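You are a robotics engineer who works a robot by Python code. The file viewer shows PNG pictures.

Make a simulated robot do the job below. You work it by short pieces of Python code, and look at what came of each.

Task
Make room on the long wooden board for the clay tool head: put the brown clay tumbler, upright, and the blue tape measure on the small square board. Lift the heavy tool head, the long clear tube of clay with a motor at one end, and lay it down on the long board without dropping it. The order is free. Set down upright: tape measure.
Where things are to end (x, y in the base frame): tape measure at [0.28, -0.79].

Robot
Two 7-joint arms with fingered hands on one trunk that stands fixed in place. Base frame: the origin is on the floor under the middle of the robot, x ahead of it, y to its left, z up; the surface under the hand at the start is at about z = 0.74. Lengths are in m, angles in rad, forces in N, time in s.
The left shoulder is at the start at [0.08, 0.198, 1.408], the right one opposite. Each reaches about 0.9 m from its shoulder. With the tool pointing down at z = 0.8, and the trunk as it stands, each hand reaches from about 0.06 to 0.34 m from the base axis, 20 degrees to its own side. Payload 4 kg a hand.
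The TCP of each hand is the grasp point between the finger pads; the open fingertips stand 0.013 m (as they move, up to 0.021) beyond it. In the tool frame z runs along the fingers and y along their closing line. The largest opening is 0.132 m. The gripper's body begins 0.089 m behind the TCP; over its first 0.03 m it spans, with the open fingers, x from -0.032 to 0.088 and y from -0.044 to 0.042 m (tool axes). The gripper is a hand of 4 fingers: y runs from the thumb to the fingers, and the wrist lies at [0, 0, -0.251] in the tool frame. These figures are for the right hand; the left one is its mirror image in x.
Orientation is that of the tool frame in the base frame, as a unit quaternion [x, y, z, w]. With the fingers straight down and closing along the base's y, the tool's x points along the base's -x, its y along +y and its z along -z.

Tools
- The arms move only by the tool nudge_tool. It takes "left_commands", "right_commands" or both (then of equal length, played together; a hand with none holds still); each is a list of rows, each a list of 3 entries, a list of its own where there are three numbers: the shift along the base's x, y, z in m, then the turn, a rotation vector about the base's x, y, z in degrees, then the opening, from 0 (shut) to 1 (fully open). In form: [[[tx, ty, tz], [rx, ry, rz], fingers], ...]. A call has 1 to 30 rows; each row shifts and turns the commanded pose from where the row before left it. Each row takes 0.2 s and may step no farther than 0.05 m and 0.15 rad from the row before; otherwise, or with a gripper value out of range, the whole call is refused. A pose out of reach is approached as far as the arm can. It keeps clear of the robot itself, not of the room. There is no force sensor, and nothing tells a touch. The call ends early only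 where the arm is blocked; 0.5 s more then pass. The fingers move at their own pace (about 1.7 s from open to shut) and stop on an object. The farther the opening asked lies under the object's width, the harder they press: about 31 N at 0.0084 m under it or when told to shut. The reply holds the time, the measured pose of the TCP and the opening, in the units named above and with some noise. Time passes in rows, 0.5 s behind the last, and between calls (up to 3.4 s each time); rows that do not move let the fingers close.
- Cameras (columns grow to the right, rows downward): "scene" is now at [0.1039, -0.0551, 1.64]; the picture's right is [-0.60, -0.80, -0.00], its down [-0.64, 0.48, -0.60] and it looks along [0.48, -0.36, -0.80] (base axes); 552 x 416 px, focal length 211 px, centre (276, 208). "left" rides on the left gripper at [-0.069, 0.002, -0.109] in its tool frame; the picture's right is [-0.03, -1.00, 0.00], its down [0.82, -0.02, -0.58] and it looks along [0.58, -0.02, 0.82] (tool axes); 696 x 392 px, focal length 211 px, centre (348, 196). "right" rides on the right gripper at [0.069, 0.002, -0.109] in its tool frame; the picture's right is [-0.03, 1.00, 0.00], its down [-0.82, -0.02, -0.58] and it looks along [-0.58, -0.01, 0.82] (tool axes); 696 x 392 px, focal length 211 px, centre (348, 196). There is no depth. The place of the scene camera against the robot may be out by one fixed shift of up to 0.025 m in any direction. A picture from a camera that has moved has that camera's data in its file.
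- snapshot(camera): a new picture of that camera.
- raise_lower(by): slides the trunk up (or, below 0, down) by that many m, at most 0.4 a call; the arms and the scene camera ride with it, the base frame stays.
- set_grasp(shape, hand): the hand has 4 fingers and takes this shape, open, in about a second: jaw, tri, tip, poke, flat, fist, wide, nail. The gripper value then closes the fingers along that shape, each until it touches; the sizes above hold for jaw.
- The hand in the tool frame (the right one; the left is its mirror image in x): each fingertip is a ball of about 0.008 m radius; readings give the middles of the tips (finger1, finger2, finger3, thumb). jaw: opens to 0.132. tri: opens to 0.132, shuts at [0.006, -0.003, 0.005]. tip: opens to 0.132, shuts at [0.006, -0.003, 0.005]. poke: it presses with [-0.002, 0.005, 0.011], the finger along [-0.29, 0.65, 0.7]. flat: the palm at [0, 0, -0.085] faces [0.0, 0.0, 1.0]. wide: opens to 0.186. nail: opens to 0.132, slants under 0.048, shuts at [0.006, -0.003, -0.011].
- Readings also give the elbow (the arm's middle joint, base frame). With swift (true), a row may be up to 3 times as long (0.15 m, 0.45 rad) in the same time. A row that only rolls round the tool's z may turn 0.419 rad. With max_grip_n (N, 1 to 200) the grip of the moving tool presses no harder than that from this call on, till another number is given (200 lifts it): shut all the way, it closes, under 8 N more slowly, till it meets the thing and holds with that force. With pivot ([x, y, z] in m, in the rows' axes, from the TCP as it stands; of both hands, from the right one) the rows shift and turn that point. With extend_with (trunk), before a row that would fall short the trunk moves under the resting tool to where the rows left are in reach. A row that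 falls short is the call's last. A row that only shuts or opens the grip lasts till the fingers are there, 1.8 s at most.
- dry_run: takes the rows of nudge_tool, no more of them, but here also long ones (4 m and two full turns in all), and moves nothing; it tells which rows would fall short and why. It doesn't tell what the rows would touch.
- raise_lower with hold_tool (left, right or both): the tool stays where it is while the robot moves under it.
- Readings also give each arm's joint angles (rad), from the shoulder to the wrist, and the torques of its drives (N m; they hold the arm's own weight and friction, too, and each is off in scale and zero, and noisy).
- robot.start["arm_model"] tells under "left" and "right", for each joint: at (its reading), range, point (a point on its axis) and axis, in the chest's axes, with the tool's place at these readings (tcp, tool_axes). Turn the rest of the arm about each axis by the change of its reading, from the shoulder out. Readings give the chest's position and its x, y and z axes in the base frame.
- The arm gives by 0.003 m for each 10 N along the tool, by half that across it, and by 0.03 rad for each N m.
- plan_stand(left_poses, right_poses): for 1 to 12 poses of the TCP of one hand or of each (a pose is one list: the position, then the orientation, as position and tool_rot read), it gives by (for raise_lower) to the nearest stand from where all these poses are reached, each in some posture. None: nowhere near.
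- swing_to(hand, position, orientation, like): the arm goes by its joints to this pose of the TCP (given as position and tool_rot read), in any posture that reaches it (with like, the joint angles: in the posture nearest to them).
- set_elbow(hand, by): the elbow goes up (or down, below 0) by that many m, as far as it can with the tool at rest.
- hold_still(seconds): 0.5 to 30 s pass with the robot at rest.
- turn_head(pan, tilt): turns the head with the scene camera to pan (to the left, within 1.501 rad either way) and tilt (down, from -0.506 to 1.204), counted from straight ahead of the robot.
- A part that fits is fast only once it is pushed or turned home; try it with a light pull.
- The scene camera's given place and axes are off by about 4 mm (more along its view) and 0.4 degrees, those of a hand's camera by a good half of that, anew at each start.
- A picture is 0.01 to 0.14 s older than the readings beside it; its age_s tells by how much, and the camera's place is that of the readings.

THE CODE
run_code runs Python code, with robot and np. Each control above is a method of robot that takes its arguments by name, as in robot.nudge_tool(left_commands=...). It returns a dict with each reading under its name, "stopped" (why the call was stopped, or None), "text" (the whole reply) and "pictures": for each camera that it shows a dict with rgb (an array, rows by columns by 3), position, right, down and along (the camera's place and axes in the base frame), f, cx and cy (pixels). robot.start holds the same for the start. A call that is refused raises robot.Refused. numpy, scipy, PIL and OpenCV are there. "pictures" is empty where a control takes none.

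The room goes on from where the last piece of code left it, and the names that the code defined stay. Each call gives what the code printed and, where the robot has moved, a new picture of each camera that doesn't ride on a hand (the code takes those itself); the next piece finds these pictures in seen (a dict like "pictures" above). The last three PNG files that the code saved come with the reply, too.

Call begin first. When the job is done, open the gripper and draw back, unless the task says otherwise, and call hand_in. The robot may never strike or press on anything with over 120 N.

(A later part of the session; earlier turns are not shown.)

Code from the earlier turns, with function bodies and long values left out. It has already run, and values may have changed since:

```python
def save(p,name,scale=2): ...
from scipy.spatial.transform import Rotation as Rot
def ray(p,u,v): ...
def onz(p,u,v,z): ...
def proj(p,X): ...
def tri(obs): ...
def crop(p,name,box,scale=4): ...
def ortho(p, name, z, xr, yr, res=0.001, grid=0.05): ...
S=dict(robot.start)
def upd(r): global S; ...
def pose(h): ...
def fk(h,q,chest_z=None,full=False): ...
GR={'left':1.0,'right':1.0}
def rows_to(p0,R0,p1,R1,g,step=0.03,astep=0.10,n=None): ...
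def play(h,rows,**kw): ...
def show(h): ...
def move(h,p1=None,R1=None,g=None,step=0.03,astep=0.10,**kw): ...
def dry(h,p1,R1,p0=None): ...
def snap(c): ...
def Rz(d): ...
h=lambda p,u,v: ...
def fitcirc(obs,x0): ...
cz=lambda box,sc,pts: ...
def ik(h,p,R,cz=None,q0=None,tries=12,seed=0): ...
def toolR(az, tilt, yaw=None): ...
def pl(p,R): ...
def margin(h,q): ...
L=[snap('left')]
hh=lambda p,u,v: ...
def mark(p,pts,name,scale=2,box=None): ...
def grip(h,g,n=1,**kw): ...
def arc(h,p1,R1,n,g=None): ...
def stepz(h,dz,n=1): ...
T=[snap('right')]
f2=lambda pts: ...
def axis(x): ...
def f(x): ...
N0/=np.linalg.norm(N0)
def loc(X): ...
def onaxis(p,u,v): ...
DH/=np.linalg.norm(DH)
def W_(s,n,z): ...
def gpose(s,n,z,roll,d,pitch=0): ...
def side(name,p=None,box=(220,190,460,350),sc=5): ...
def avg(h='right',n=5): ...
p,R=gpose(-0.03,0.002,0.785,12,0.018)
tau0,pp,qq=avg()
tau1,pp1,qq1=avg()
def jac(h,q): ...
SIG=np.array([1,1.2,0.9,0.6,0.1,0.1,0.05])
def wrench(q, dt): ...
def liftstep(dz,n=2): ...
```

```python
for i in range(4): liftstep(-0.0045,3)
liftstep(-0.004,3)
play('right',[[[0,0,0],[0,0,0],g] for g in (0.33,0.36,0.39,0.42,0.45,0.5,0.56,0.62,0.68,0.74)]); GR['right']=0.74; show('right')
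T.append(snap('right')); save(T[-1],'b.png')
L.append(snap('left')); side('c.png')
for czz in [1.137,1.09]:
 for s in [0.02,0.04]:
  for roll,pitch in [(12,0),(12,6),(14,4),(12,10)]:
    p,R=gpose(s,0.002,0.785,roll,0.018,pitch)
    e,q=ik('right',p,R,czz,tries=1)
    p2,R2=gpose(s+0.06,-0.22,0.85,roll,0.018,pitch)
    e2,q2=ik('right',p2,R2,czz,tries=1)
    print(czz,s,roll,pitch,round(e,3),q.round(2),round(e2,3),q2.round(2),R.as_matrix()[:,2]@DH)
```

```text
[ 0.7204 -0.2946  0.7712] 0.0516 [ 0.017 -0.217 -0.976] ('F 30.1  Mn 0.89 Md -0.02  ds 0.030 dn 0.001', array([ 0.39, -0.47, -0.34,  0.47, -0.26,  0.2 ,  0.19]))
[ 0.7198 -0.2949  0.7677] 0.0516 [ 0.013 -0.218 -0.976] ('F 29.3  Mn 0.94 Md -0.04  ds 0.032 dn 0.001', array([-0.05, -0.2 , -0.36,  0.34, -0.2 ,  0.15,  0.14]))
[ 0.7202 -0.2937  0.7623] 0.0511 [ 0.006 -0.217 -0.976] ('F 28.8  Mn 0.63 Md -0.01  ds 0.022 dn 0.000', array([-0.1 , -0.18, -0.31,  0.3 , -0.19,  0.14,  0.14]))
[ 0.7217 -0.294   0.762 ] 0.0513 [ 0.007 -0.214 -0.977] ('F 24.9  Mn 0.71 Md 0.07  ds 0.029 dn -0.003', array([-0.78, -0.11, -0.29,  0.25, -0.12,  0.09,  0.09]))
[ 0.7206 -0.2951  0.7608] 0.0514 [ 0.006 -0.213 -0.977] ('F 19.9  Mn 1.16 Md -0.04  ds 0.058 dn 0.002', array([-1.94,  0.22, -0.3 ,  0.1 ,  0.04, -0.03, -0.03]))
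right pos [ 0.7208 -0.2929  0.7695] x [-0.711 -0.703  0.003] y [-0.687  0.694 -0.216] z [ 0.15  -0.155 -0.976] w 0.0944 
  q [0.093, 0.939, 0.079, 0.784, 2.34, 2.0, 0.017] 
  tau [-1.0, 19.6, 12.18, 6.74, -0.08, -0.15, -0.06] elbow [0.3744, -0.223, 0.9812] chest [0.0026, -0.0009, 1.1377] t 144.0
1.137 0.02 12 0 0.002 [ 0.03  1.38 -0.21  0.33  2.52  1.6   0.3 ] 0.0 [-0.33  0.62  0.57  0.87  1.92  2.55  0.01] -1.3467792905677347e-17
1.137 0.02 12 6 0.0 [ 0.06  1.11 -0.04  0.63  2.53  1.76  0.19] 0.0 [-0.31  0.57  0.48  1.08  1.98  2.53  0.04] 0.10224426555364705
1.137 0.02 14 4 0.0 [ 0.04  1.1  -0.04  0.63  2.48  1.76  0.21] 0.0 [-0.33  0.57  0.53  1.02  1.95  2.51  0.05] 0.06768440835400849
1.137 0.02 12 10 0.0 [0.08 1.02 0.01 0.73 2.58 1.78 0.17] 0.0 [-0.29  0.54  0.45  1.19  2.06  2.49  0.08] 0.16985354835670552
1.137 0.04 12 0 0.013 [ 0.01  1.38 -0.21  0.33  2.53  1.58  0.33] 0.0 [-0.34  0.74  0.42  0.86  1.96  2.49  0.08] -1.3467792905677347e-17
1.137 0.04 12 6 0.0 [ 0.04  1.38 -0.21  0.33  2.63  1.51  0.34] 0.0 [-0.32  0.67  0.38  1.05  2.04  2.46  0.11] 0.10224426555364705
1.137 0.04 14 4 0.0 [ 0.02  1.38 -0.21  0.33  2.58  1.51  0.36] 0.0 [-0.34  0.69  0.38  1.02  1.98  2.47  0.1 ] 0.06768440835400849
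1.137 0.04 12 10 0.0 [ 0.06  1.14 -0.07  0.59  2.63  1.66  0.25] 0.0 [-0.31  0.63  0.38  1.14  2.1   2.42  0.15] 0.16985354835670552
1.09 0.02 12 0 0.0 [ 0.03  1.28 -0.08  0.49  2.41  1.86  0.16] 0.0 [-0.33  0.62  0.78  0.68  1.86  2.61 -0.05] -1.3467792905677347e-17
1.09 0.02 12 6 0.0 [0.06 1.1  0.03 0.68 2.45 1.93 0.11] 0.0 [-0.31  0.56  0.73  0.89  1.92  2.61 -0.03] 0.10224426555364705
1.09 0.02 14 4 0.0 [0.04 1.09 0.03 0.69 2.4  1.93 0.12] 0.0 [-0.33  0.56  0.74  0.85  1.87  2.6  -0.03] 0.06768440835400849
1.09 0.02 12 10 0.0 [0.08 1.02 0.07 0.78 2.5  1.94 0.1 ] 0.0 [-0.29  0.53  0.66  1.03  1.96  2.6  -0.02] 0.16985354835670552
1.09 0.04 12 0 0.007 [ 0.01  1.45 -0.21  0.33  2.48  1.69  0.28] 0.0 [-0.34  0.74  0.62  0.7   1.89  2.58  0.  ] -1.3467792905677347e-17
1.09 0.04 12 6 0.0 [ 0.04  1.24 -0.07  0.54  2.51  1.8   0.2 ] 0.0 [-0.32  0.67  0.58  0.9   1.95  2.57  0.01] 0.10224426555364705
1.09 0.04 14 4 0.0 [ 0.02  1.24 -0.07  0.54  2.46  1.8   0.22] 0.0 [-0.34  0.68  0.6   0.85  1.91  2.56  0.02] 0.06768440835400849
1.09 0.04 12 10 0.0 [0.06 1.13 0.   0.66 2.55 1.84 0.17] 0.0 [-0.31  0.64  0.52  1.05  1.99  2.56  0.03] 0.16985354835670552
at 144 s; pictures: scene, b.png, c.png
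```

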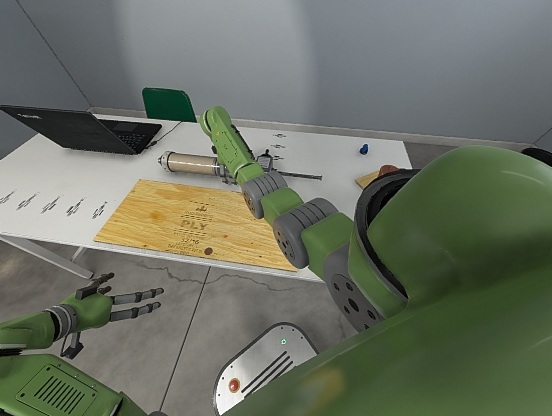

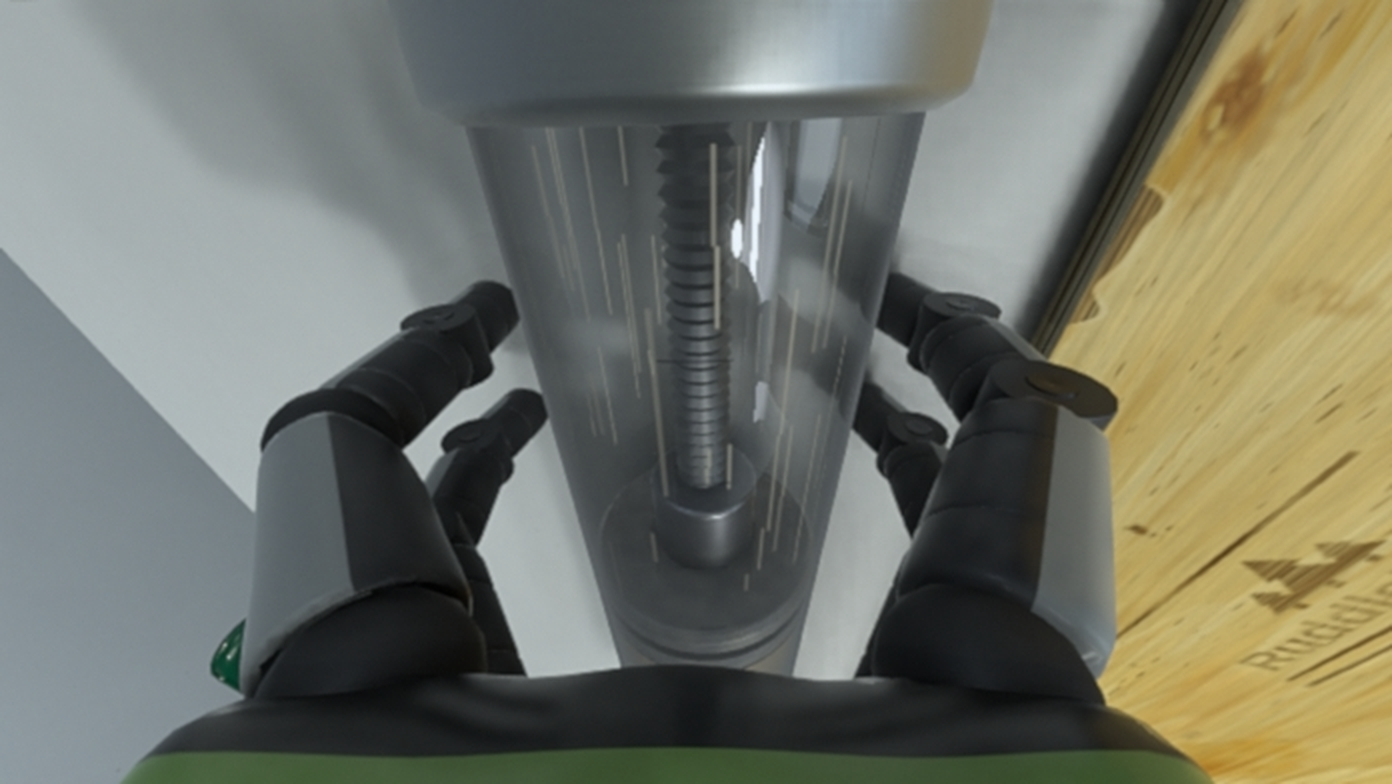

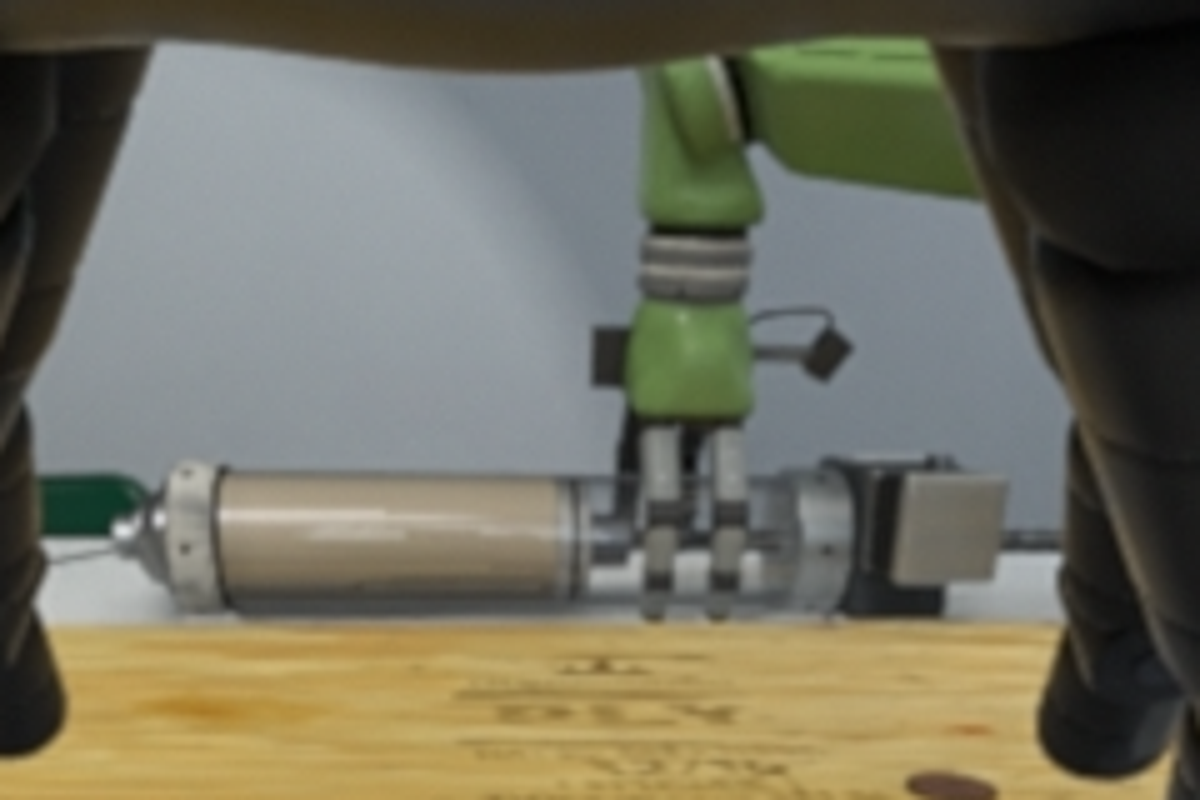

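```python
p0,R0=pose('right'); move('right',p0+[0,0,0.01],step=0.005)
p,R=gpose(0.015,0.001,0.797,12,0.018,6)
dry('right',p,R)
move('right',p,R,step=0.008,astep=0.03)
p,R=gpose(0.015,0.001,0.787,12,0.018,6); GP,GRot=p,R
move('right',p,R,g=0.70,step=0.005)
tau0,pp,qq=avg(); print(tau0,pp,GP)
T.append(snap('right')); save(T[-1],'a.png')
```

```text
right pos [ 0.7197 -0.2919  0.7768] x [-0.711 -0.703  0.003] y [-0.687  0.694 -0.216] z [ 0.15  -0.155 -0.976] w 0.0944 
  q [0.093, 0.941, 0.093, 0.787, 2.323, 2.028, -0.002] 
  tau [-0.94, 19.79, 11.84, 6.19, -0.09, -0.14, -0.06] elbow [0.3768, -0.2244, 0.9835] chest [0.0027, -0.0009, 1.1377] t 145.0
every row is in reach
right fingertips at the last pose, as now bent (base frame): [[0.703, -0.232, 0.762], [0.728, -0.206, 0.766], [0.804, -0.288, 0.788], [0.777, -0.313, 0.785]]
right pos [ 0.7515 -0.2583  0.7791] x [-0.71  -0.697 -0.105] y [-0.67   0.714 -0.203] z [ 0.216 -0.074 -0.974] w 0.0944 
  q [0.07, 1.047, 0.01, 0.703, 2.492, 1.862, 0.141] 
  tau [-1.1, 21.37, 12.93, 7.11, -0.08, -0.17, -0.12] elbow [0.3875, -0.2192, 1.0066] chest [0.0028, -0.0009, 1.1377] t 146.7
right pos [ 0.7517 -0.2579  0.7702] x [-0.711 -0.695 -0.104] y [-0.669  0.715 -0.204] z [ 0.217 -0.076 -0.973] w 0.0935 
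  q [0.07, 1.054, -0.007, 0.688, 2.51, 1.824, 0.162] 
  tau [-0.93, 19.91, 12.21, 6.91, 0.01, -0.15, -0.09] elbow [0.3868, -0.2164, 1.0019] chest [0.0027, -0.0009, 1.1377] t 147.5
[-0.992 20.434 12.318  6.818 -0.008 -0.186 -0.056] [ 0.7517 -0.2578  0.7702] [ 0.752  -0.2581  0.7695]
at 150 s; pictures: scene, a.png
```

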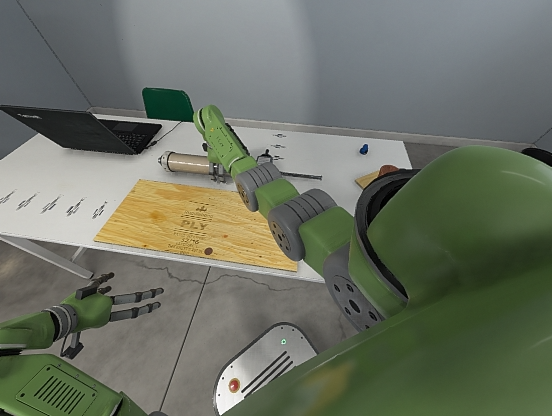

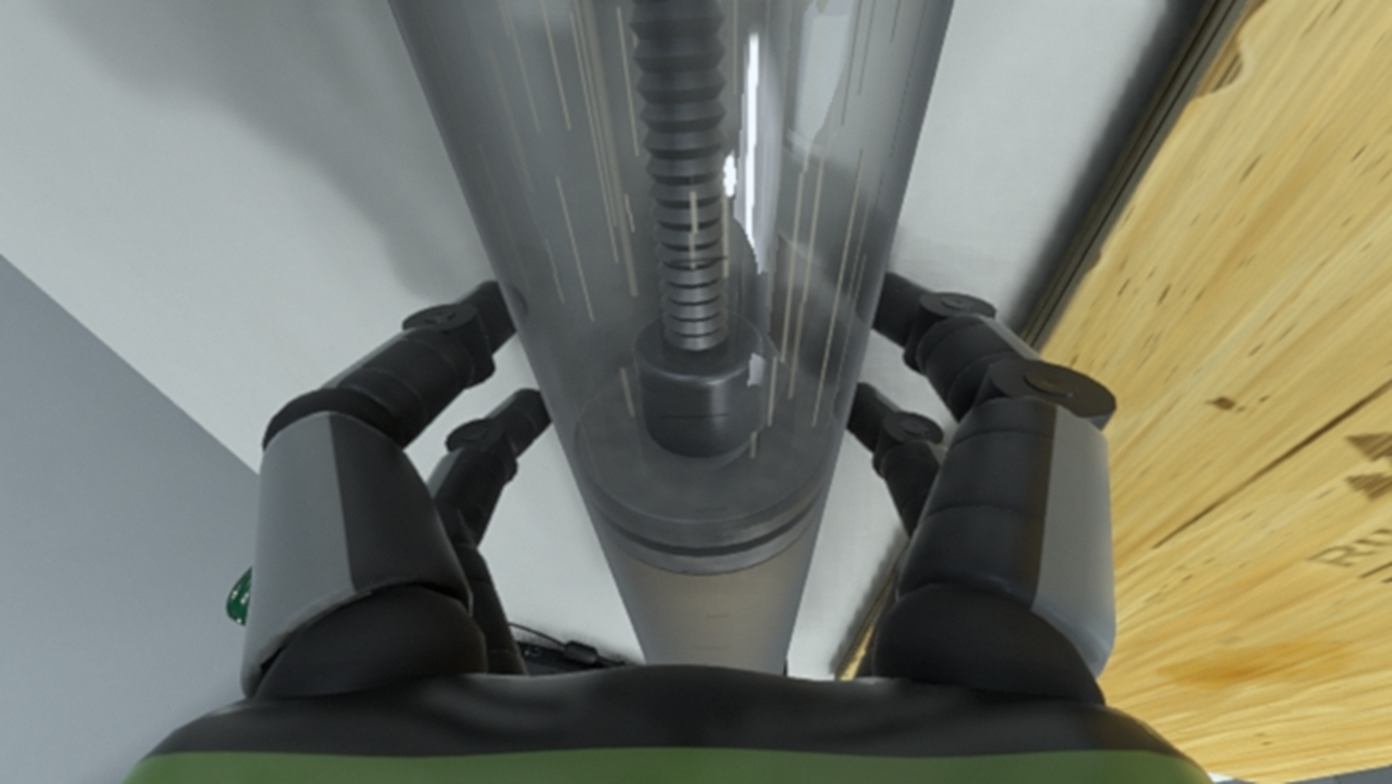

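```python
play('right',[[[0,0,0],[0,0,0],g] for g in (0.62,0.56,0.5,0.46,0.42,0.38,0.3)],max_grip_n=200)
grip('right',0.0,2)
T.append(snap('right')); save(T[-1],'a.png'); TG0=T[-1]
L.append(snap('left')); LG0=L[-1]
for i in range(6): liftstep(0.004)
print(S['right_fingertips'],S['right_joint torques'])
T.append(snap('right')); save(T[-1],'b.png')
L.append(snap('left')); side('c.png')
```

```text
right pos [ 0.7521 -0.2583  0.767 ] x [-0.709 -0.698 -0.106] y [-0.673  0.713 -0.195] z [ 0.211 -0.067 -0.975] w 0.0576 
  q [0.07, 1.068, -0.017, 0.67, 2.52, 1.813, 0.161] 
  tau [-0.42, 23.72, 15.18, 8.74, -0.52, -0.46, 0.0] elbow [0.3884, -0.2181, 1.0083] chest [0.0034, -0.0012, 1.1387] t 153.5
  tips [[0.0181, 0.0387, 0.005], [-0.0174, 0.0395, 0.0047], [-0.0184, -0.0341, 0.0042], [0.0187, -0.0354, 0.0038]]
[ 0.7519 -0.2583  0.7671] 0.0576 [-0.104 -0.194 -0.975] ('F 10.7  Mn -0.76 Md 0.38  ds -0.071 dn -0.035', array([ 0.86, -0.55, -0.14,  0.37, -0.22,  0.07,  0.2 ]))
[ 0.7519 -0.2583  0.7673] 0.0576 [-0.102 -0.193 -0.976] ('F 15.9  Mn -0.92 Md 0.29  ds -0.058 dn -0.018', array([ 1.57, -0.52, -0.1 ,  0.33, -0.22,  0.07,  0.21]))
[ 0.752  -0.2585  0.7682] 0.0578 [-0.1   -0.193 -0.976] ('F 21.2  Mn -0.91 Md 0.40  ds -0.043 dn -0.019', array([ 1.64, -0.66, -0.02,  0.35, -0.22,  0.07,  0.2 ]))
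[ 0.7518 -0.2591  0.7689] 0.0579 [-0.098 -0.198 -0.975] ('F 25.0  Mn -0.65 Md 0.48  ds -0.026 dn -0.019', array([ 0.76, -0.73, -0.14,  0.46, -0.16,  0.06,  0.14]))
[ 0.754  -0.2604  0.7719] 0.0574 [-0.096 -0.206 -0.974] ('F 35.4  Mn 0.42 Md 0.19  ds 0.012 dn -0.005', array([-0.16, -0.65, -0.35,  0.57, -0.1 ,  0.04,  0.08]))
[ 0.7524 -0.2601  0.7772] 0.0573 [-0.094 -0.207 -0.974] ('F 35.9  Mn 0.21 Md 0.23  ds 0.006 dn -0.006', array([ 0.61, -0.44, -0.3 ,  0.43, -0.14,  0.06,  0.12]))
[[0.0173, 0.0399, 0.0061], [-0.018, 0.042, 0.0058], [-0.0187, -0.0327, 0.0044], [0.0188, -0.032, 0.0034]] [-0.45, 43.74, 30.82, 20.28, -0.51, -1.61, 0.14]
at 164 s; pictures: scene, a.png, b.png, c.png
```

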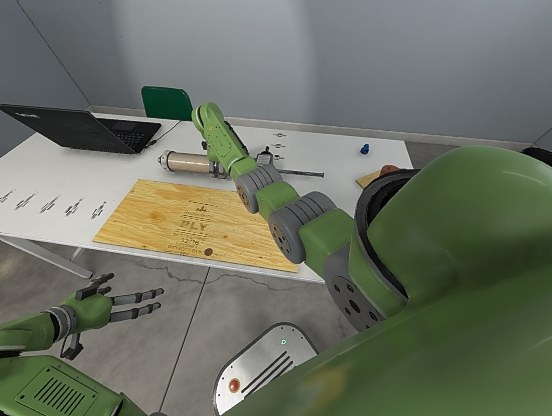

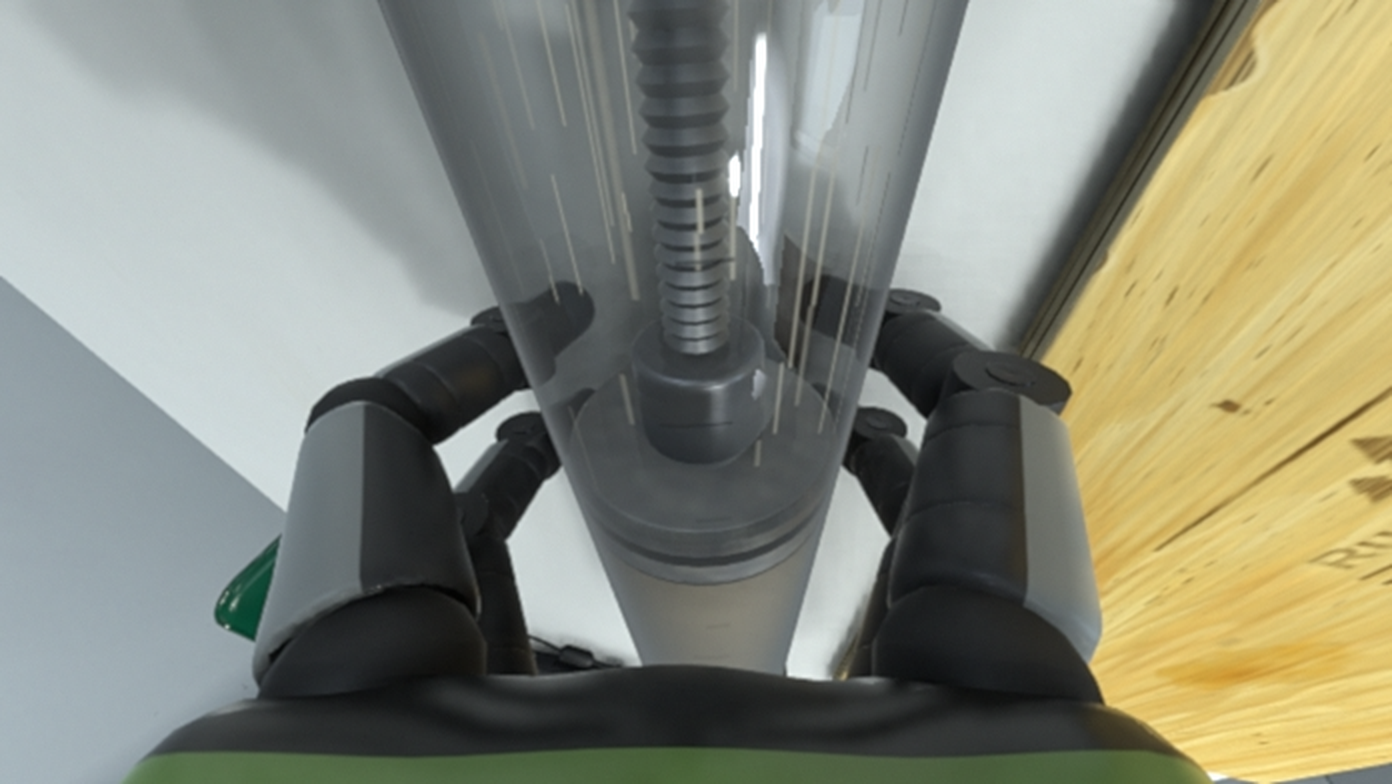

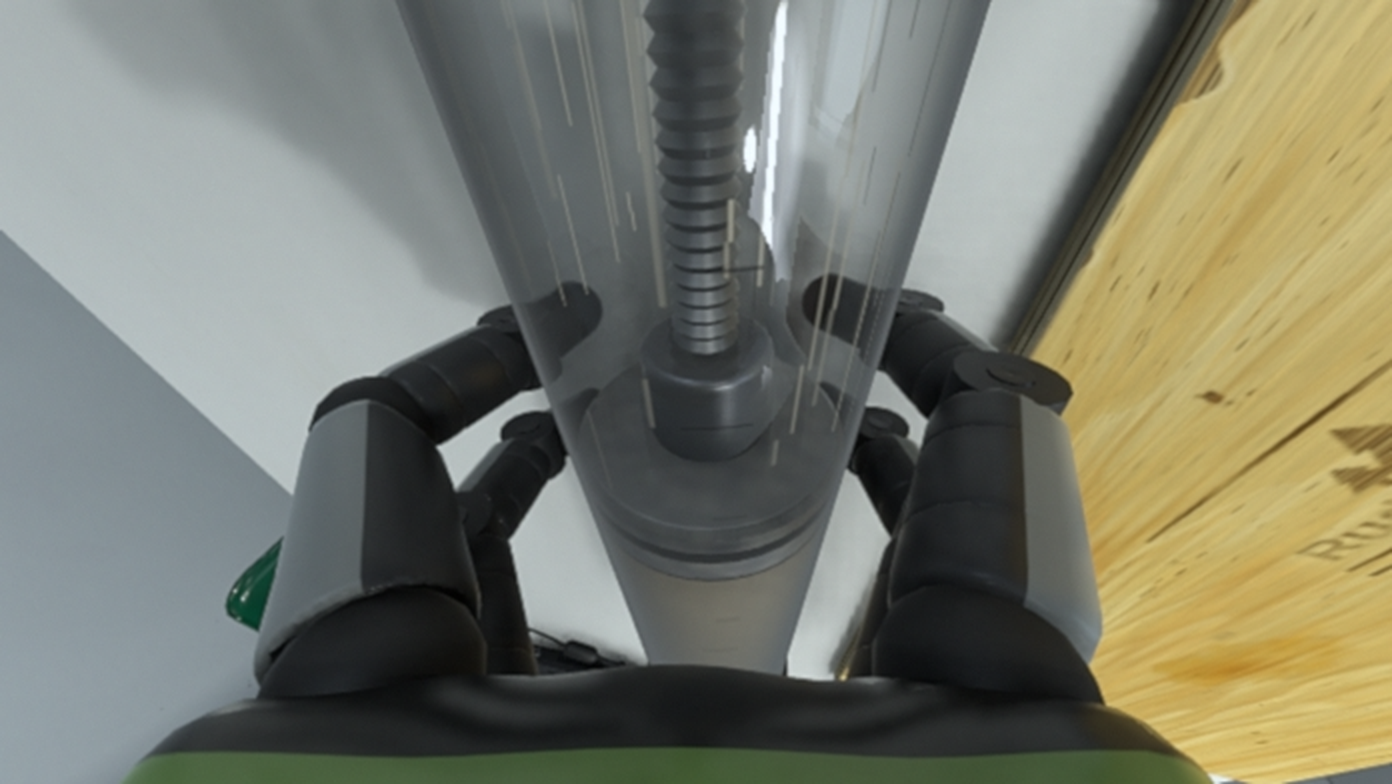

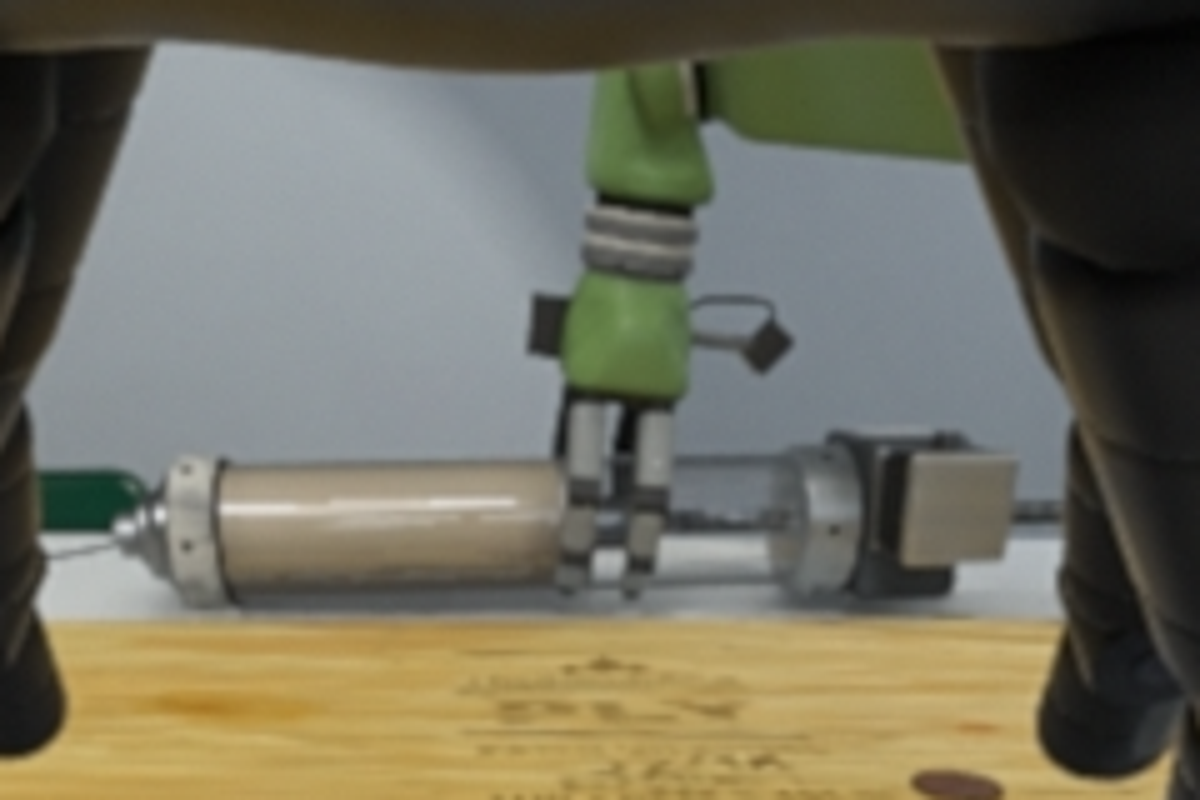

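```python
for i in range(2): liftstep(0.004)
print(S['right_fingertips'],S['right_joint torques'])
T.append(snap('right')); save(T[-1],'b.png')
L.append(snap('left')); side('c.png')
```

```text
[ 0.7511 -0.2601  0.7887] 0.0565 [-0.082 -0.199 -0.977] ('F 37.5  Mn 0.64 Md 0.36  ds 0.017 dn -0.010', array([-0.08, -0.35, -0.49,  0.51, -0.02,  0.02,  0.02]))
[ 0.7506 -0.259   0.7936] 0.0572 [-0.085 -0.198 -0.977] ('F 38.1  Mn 0.82 Md 0.25  ds 0.021 dn -0.007', array([-0.01, -0.1 , -0.43,  0.35, -0.06,  0.03,  0.05]))
[[0.0183, 0.0406, 0.0047], [-0.0178, 0.0431, 0.0054], [-0.0178, -0.0336, 0.0056], [0.0187, -0.0311, 0.0026]] [-1.02, 45.96, 32.24, 21.27, 0.06, -1.63, 0.17]
at 168 s; pictures: scene, b.png, c.png
```

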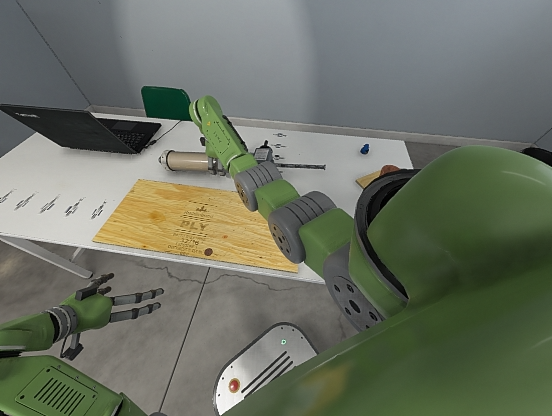

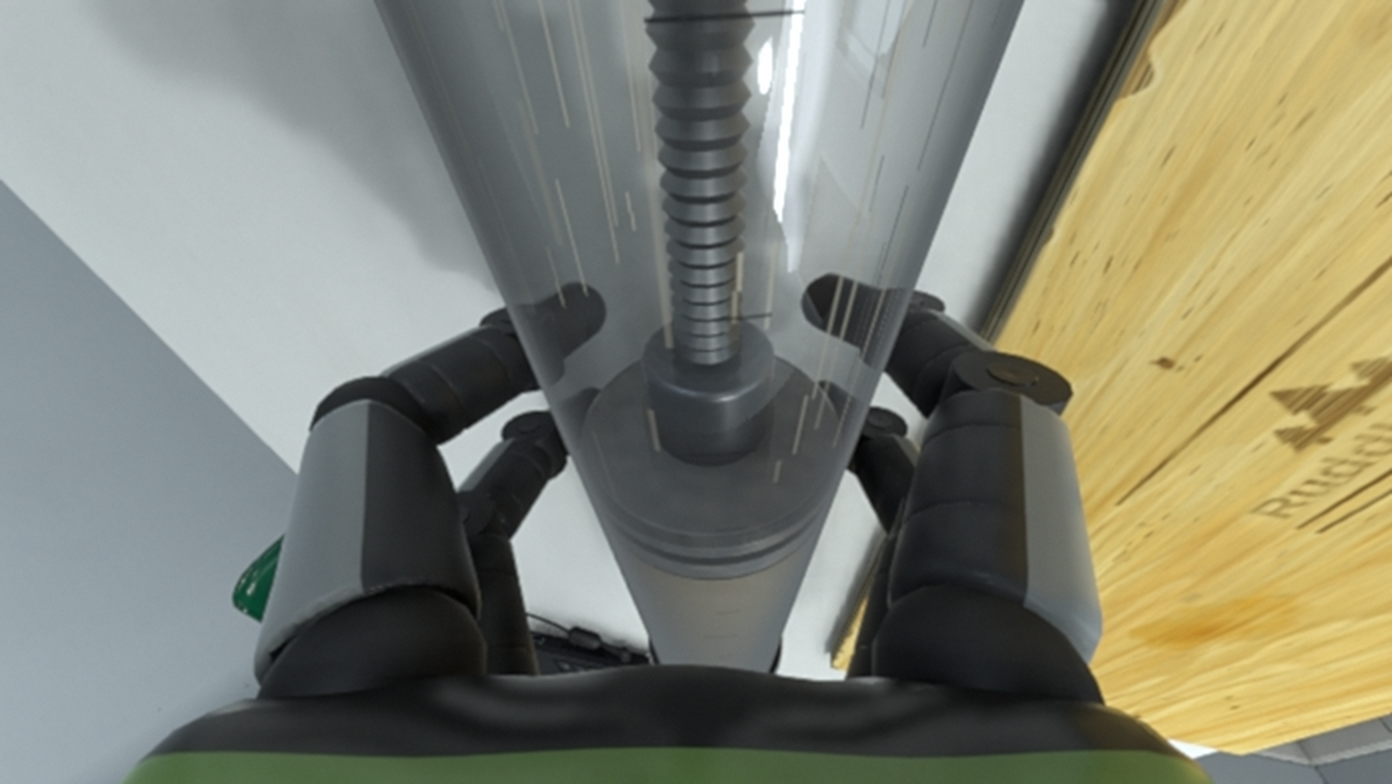

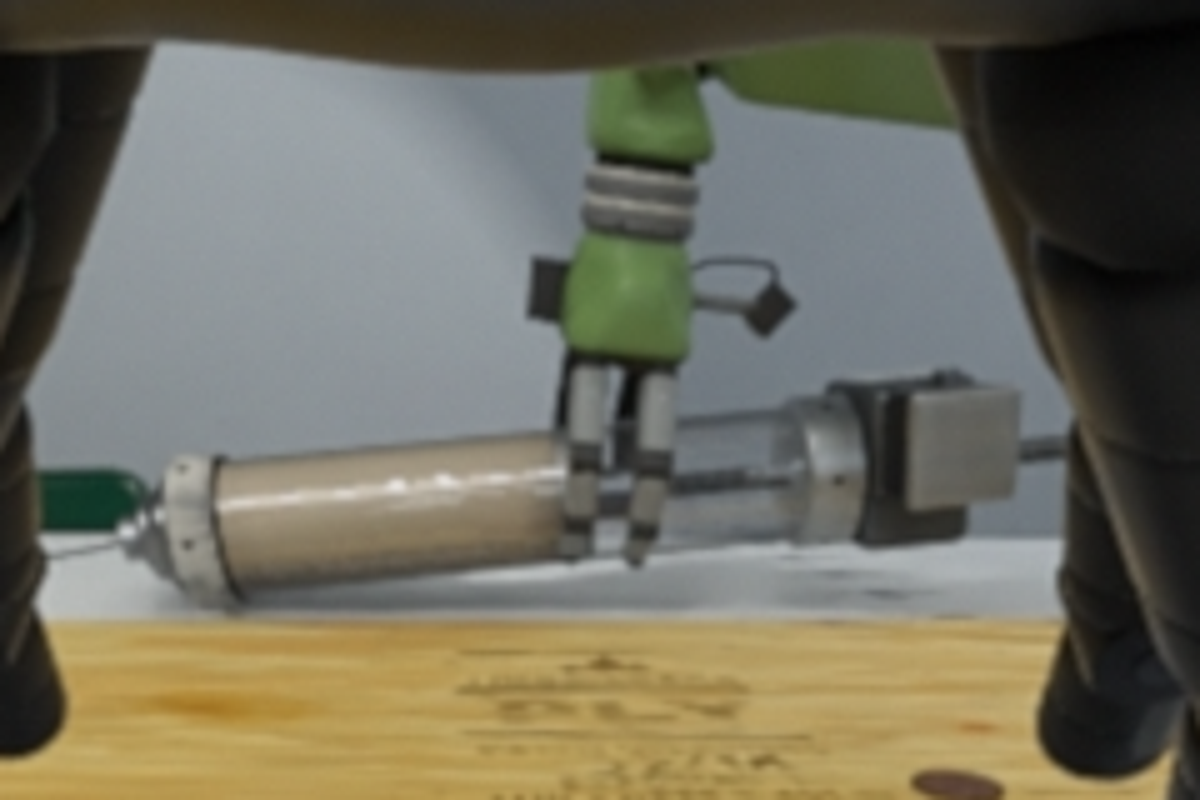

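```python
for i in range(7): liftstep(-0.004,3)
L.append(snap('left')); side('c.png')
for czz in [1.137,1.09,1.05]:
 for s in [0.06,0.08]:
  for roll,pitch in [(12,12),(12,16),(15,10),(15,14),(18,10)]:
    p,R=gpose(s,0.002,0.785,roll,0.018,pitch)
    e,q=ik('right',p,R,czz,tries=1)
    p2,R2=gpose(s+0.06,-0.22,0.85,roll,0.018,pitch)
    e2,q2=ik('right',p2,R2,czz,tries=1)
    print(czz,s,roll,pitch,round(e,3),q.round(2),round(e2,3),q2.round(2))
```

```text
[ 0.7503 -0.26    0.7904] 0.0569 [-0.093 -0.194 -0.977] ('F 37.4  Mn 0.76 Md 0.38  ds 0.020 dn -0.010', array([-0.26, -0.41, -0.34,  0.44,  0.04, -0.01, -0.04]))
[ 0.7515 -0.2586  0.7875] 0.0569 [-0.099 -0.196 -0.976] ('F 36.8  Mn 0.58 Md 0.39  ds 0.016 dn -0.011', array([-0.29, -0.4 , -0.26,  0.38,  0.06, -0.02, -0.06]))
[ 0.7515 -0.2591  0.7836] 0.0568 [-0.101 -0.195 -0.975] ('F 36.3  Mn 0.47 Md 0.37  ds 0.013 dn -0.010', array([-0.34, -0.5 , -0.43,  0.54,  0.05, -0.01, -0.05]))
[ 0.752  -0.2597  0.7857] 0.0568 [-0.098 -0.192 -0.976] ('F 36.5  Mn 0.42 Md 0.32  ds 0.011 dn -0.009', array([ 0.04, -0.42, -0.46,  0.52, -0.03,  0.02,  0.02]))
[ 0.7534 -0.2594  0.7827] 0.0568 [-0.101 -0.195 -0.976] ('F 35.7  Mn 0.50 Md 0.33  ds 0.014 dn -0.009', array([-0.61, -0.5 , -0.33,  0.47, -0.  ,  0.01, -0.  ]))
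[ 0.7516 -0.26    0.7793] 0.0568 [-0.106 -0.193 -0.975] ('F 35.0  Mn 0.28 Md 0.36  ds 0.008 dn -0.010', array([-0.75, -0.19, -0.45,  0.4 ,  0.08, -0.02, -0.08]))
[ 0.7523 -0.2586  0.7757] 0.0567 [-0.108 -0.195 -0.975] ('F 34.6  Mn 0.01 Md 0.35  ds 0.000 dn -0.010', array([-0.47, -0.47, -0.32,  0.45,  0.06, -0.01, -0.06]))
1.137 0.06 12 12 0.0 [ 0.04  1.16 -0.08  0.57  2.67  1.62  0.29] 0.0 [-0.33  0.64  0.38  1.11  2.17  2.34  0.23]
1.137 0.06 12 16 0.0 [ 0.06  1.06 -0.03  0.69  2.71  1.64  0.27] 0.0 [-0.31  0.6   0.36  1.2   2.24  2.29  0.27]
1.137 0.06 15 10 0.0 [ 0.02  1.13 -0.06  0.61  2.59  1.63  0.31] 0.0 [-0.35  0.66  0.37  1.1   2.1   2.34  0.23]
1.137 0.06 15 14 0.0 [ 0.04  1.03 -0.02  0.72  2.64  1.64  0.29] 0.0 [-0.34  0.66  0.26  1.26  2.15  2.32  0.25]
1.137 0.06 18 10 0.0 [ 0.01  1.06 -0.03  0.69  2.54  1.64  0.33] 0.0 [-0.37  0.64  0.36  1.13  2.06  2.31  0.25]
1.137 0.08 12 12 0.004 [ 0.02  1.38 -0.21  0.33  2.74  1.4   0.39] 0.0 [-0.34  0.77  0.23  1.1   2.2   2.28  0.29]
1.137 0.08 12 16 0.0 [ 0.04  1.22 -0.12  0.51  2.76  1.49  0.34] 0.0 [-0.33  0.69  0.3   1.14  2.28  2.22  0.33]
1.137 0.08 15 10 0.002 [-0.    1.38 -0.21  0.33  2.67  1.39  0.44] 0.0 [-0.37  0.75  0.29  1.04  2.14  2.27  0.3 ]
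1.137 0.08 15 14 0.0 [ 0.01  1.18 -0.1   0.56  2.68  1.51  0.37] 0.0 [-0.36  0.75  0.18  1.2   2.19  2.25  0.32]
1.137 0.08 18 10 0.0 [-0.02  1.23 -0.13  0.5   2.59  1.48  0.42] 0.0 [-0.39  0.74  0.26  1.08  2.1   2.25  0.31]
1.09 0.06 12 12 0.0 [ 0.04  1.14 -0.01  0.65  2.59  1.79  0.21] 0.0 [-0.33  0.73  0.35  1.15  2.02  2.53  0.08]
1.09 0.06 12 16 0.0 [0.06 1.06 0.03 0.75 2.64 1.8  0.2 ] 0.0 [-0.31  0.67  0.38  1.21  2.11  2.47  0.14]
1.09 0.06 15 10 0.0 [0.02 1.12 0.01 0.68 2.52 1.8  0.23] 0.0 [-0.35  0.67  0.52  1.    2.01  2.46  0.13]
1.09 0.06 15 14 0.0 [0.04 1.04 0.04 0.78 2.57 1.8  0.22] 0.0 [-0.34  0.64  0.46  1.14  2.06  2.44  0.16]
1.09 0.06 18 10 0.0 [0.01 1.05 0.04 0.75 2.48 1.8  0.24] 0.0 [-0.37  0.77  0.24  1.24  1.89  2.53  0.06]
1.09 0.08 12 12 0.0 [ 0.02  1.33 -0.13  0.45  2.66  1.61  0.31] 0.0 [-0.34  0.77  0.41  0.99  2.12  2.4   0.2 ]
1.09 0.08 12 16 0.0 [ 0.04  1.18 -0.04  0.62  2.68  1.69  0.27] 0.0 [-0.33  0.75  0.33  1.14  2.17  2.38  0.22]
1.09 0.08 15 10 0.0 [-0.    1.28 -0.1   0.5   2.58  1.64  0.33] 0.0 [-0.37  0.85  0.22  1.11  2.01  2.46  0.15]
1.09 0.08 15 14 0.0 [ 0.01  1.15 -0.02  0.65  2.61  1.69  0.29] 0.0 [-0.36  0.72  0.4   1.07  2.11  2.36  0.23]
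1.09 0.08 18 10 0.0 [-0.02  1.18 -0.04  0.61  2.52  1.68  0.33] 0.0 [-0.39  0.75  0.41  1.    2.01  2.37  0.22]
1.05 0.06 12 12 0.0 [0.04 1.16 0.04 0.67 2.53 1.91 0.16] 0.0 [-0.33  0.69  0.66  0.89  2.01  2.54  0.07]
1.05 0.06 12 16 0.0 [0.06 1.08 0.08 0.76 2.58 1.92 0.15] 0.0 [-0.31  0.64  0.64  1.    2.08  2.51  0.11]
1.05 0.06 15 10 0.0 [0.02 1.14 0.06 0.69 2.46 1.91 0.17] 0.0 [-0.35  0.69  0.65  0.89  1.94  2.54  0.06]
1.05 0.06 15 14 0.0 [0.04 1.06 0.09 0.78 2.52 1.92 0.17] 0.0 [-0.34  0.66  0.61  1.01  1.99  2.52  0.09]
1.05 0.06 18 10 0.0 [0.01 1.08 0.09 0.76 2.42 1.91 0.18] 0.0 [-0.37  0.68  0.63  0.93  1.9   2.52  0.07]
1.05 0.08 12 12 0.0 [ 0.02  1.32 -0.07  0.51  2.6   1.76  0.25] 0.0 [-0.34  0.79  0.54  0.88  2.06  2.48  0.14]
1.05 0.08 12 16 0.0 [0.04 1.19 0.01 0.65 2.63 1.81 0.22] 0.0 [-0.33  0.81  0.36  1.12  2.07  2.51  0.12]
1.05 0.08 15 10 0.0 [-0.    1.28 -0.04  0.55  2.52  1.78  0.26] 0.0 [-0.37  0.79  0.55  0.84  2.    2.46  0.14]
1.05 0.08 15 14 0.0 [0.01 1.17 0.02 0.67 2.56 1.81 0.24] 0.0 [-0.36  0.75  0.53  0.97  2.05  2.44  0.17]
1.05 0.08 18 10 0.0 [-0.02  1.2   0.01  0.64  2.47  1.8   0.26] 0.0 [-0.39  0.78  0.53  0.89  1.95  2.45  0.15]
at 182 s; pictures: scene, c.png
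```

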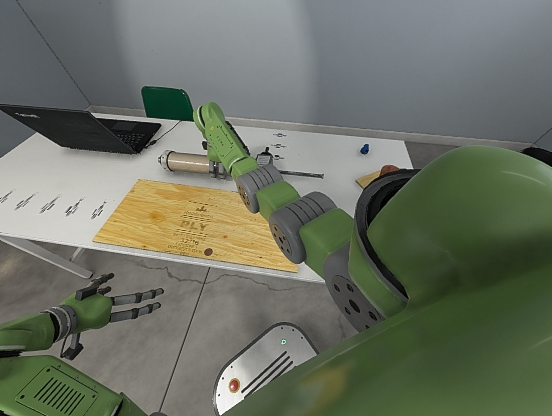

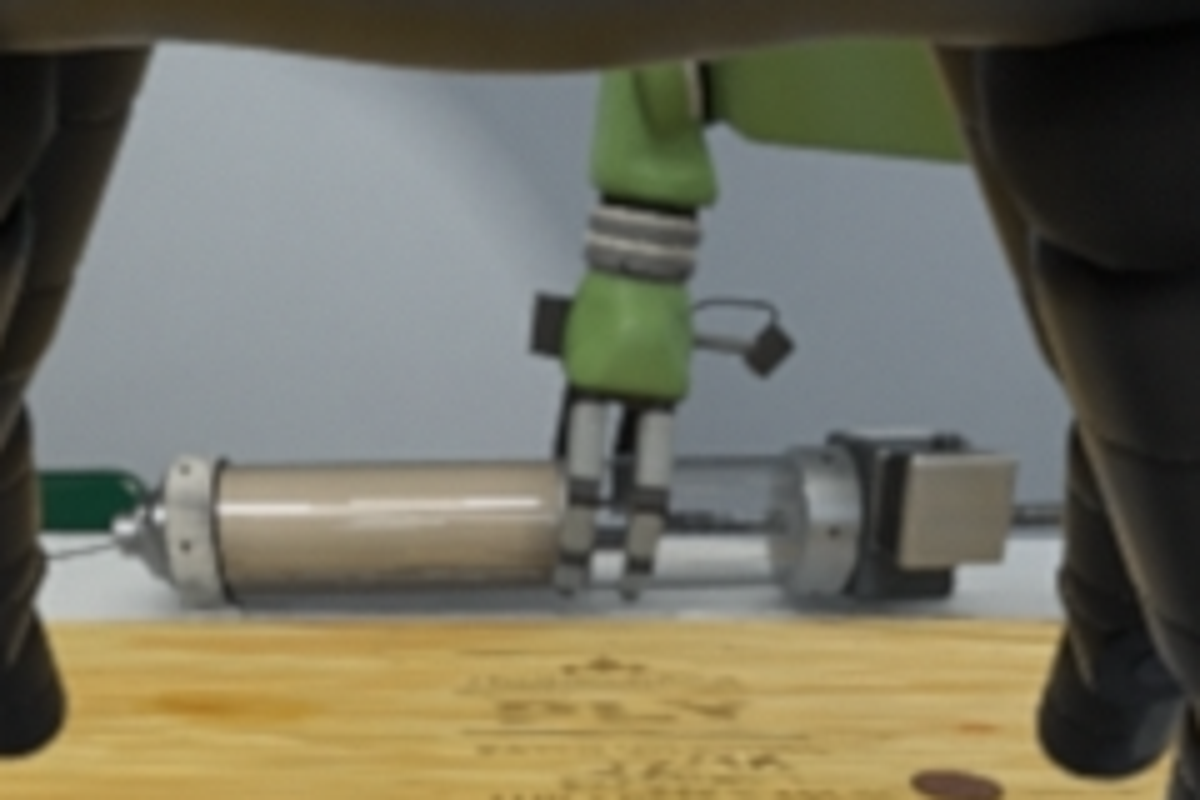

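```python
def Fz():
    J=jac('right',S['right_joint angles']); B=np.zeros((6,3));B[2,0]=1;B[3:,1]=N0;B[3:,2]=DH
    A=J.T@B; return np.linalg.lstsq(A/SIG[:,None],(np.array(S['right_joint torques'])-tau0)/SIG,rcond=None)[0][0]
for i in range(10):
    liftstep(-0.004,3)
    if Fz()<18: break
L.append(snap('left')); side('c.png')
```

```text
[ 0.7519 -0.2599  0.7722] 0.0567 [-0.11  -0.194 -0.975] ('F 34.3  Mn -0.23 Md 0.35  ds -0.007 dn -0.010', array([ 0.11, -0.65, -0.23,  0.48,  0.01,  0.  , -0.02]))
[ 0.7541 -0.2598  0.7695] 0.0567 [-0.114 -0.191 -0.975] ('F 31.1  Mn 0.24 Md 0.16  ds 0.008 dn -0.005', array([-1.11, -0.15, -0.34,  0.31,  0.11, -0.02, -0.11]))
[ 0.7541 -0.2596  0.7693] 0.0563 [-0.116 -0.195 -0.974] ('F 26.8  Mn 0.36 Md 0.40  ds 0.013 dn -0.015', array([-2.03, -0.07, -0.39,  0.3 ,  0.16, -0.04, -0.15]))
[ 0.7535 -0.2594  0.7689] 0.0565 [-0.117 -0.188 -0.975] ('F 20.4  Mn 0.43 Md 0.31  ds 0.021 dn -0.015', array([-2.29,  0.03, -0.22,  0.13,  0.18, -0.04, -0.18]))
[ 0.7536 -0.2595  0.7685] 0.0561 [-0.118 -0.187 -0.975] ('F 16.4  Mn 0.77 Md 0.11  ds 0.047 dn -0.007', array([-2.99,  0.13, -0.13,  0.02,  0.23, -0.05, -0.23]))
at 191 s; pictures: scene, c.png
```

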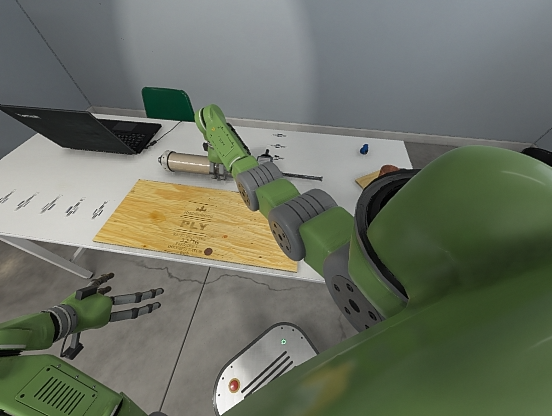

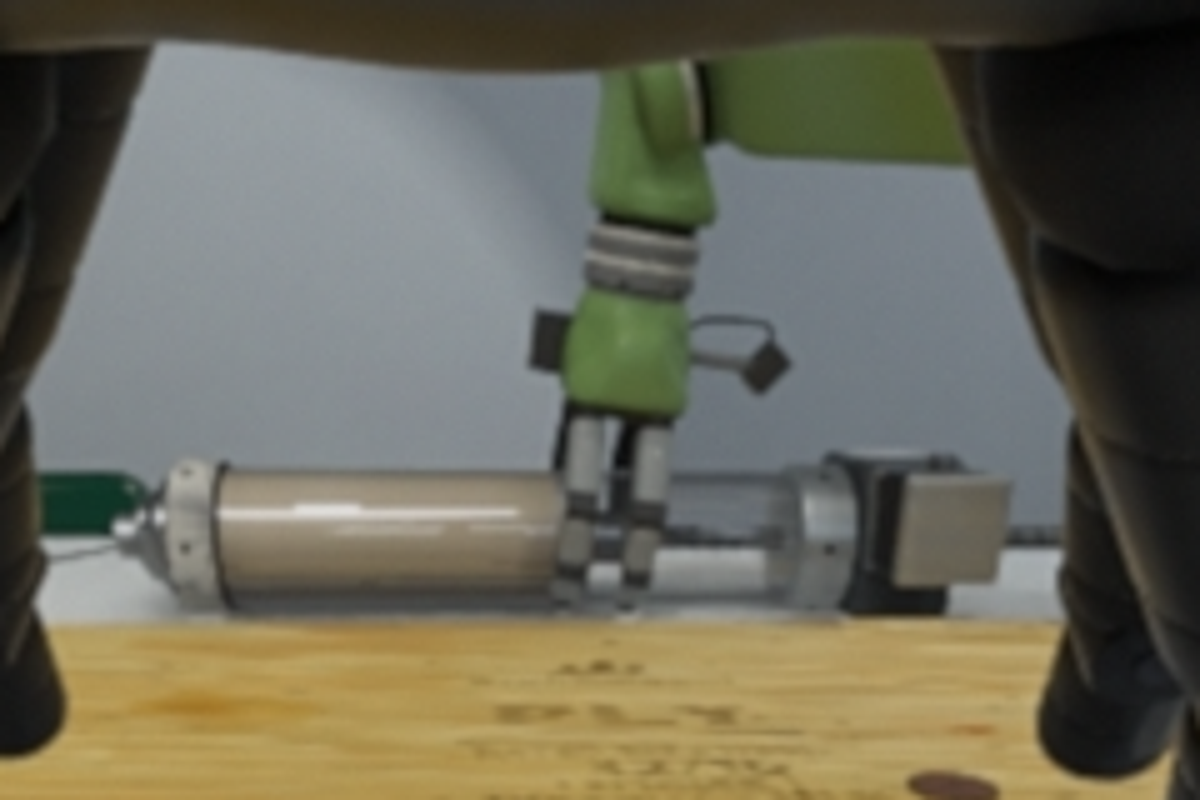

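```python
play('right',[[[0,0,dz],[0,0,0],g] for g,dz in ((0.36,0),(0.39,0),(0.42,0),(0.45,0.002),(0.48,0.002),(0.52,0.003),(0.56,0.003),(0.62,0.002),(0.68,0.002),(0.74,0))]); GR['right']=0.74; show('right')
print(avg(n=4))
T.append(snap('right')); save(T[-1],'b.png')
L.append(snap('left')); side('c.png')
```

```text
right pos [ 0.7526 -0.2599  0.77  ] x [-0.708 -0.699 -0.103] y [-0.672  0.711 -0.207] z [ 0.218 -0.077 -0.973] w 0.0951 
  q [0.068, 1.054, -0.002, 0.675, 2.51, 1.813, 0.162] 
  tau [-0.92, 20.03, 12.33, 7.07, 0.02, -0.17, -0.03] elbow [0.394, -0.2197, 1.003] chest [0.0028, 0.0006, 1.1377] t 195.0
(array([-1.0175, 20.2475, 12.1675,  6.6625, -0.0125, -0.1725, -0.0475]), array([ 0.7526, -0.2598,  0.77  ]), array([ 0.068,  1.054, -0.002,  0.675,  2.51 ,  1.815,  0.162]))
at 197 s; pictures: scene, b.png, c.png
```

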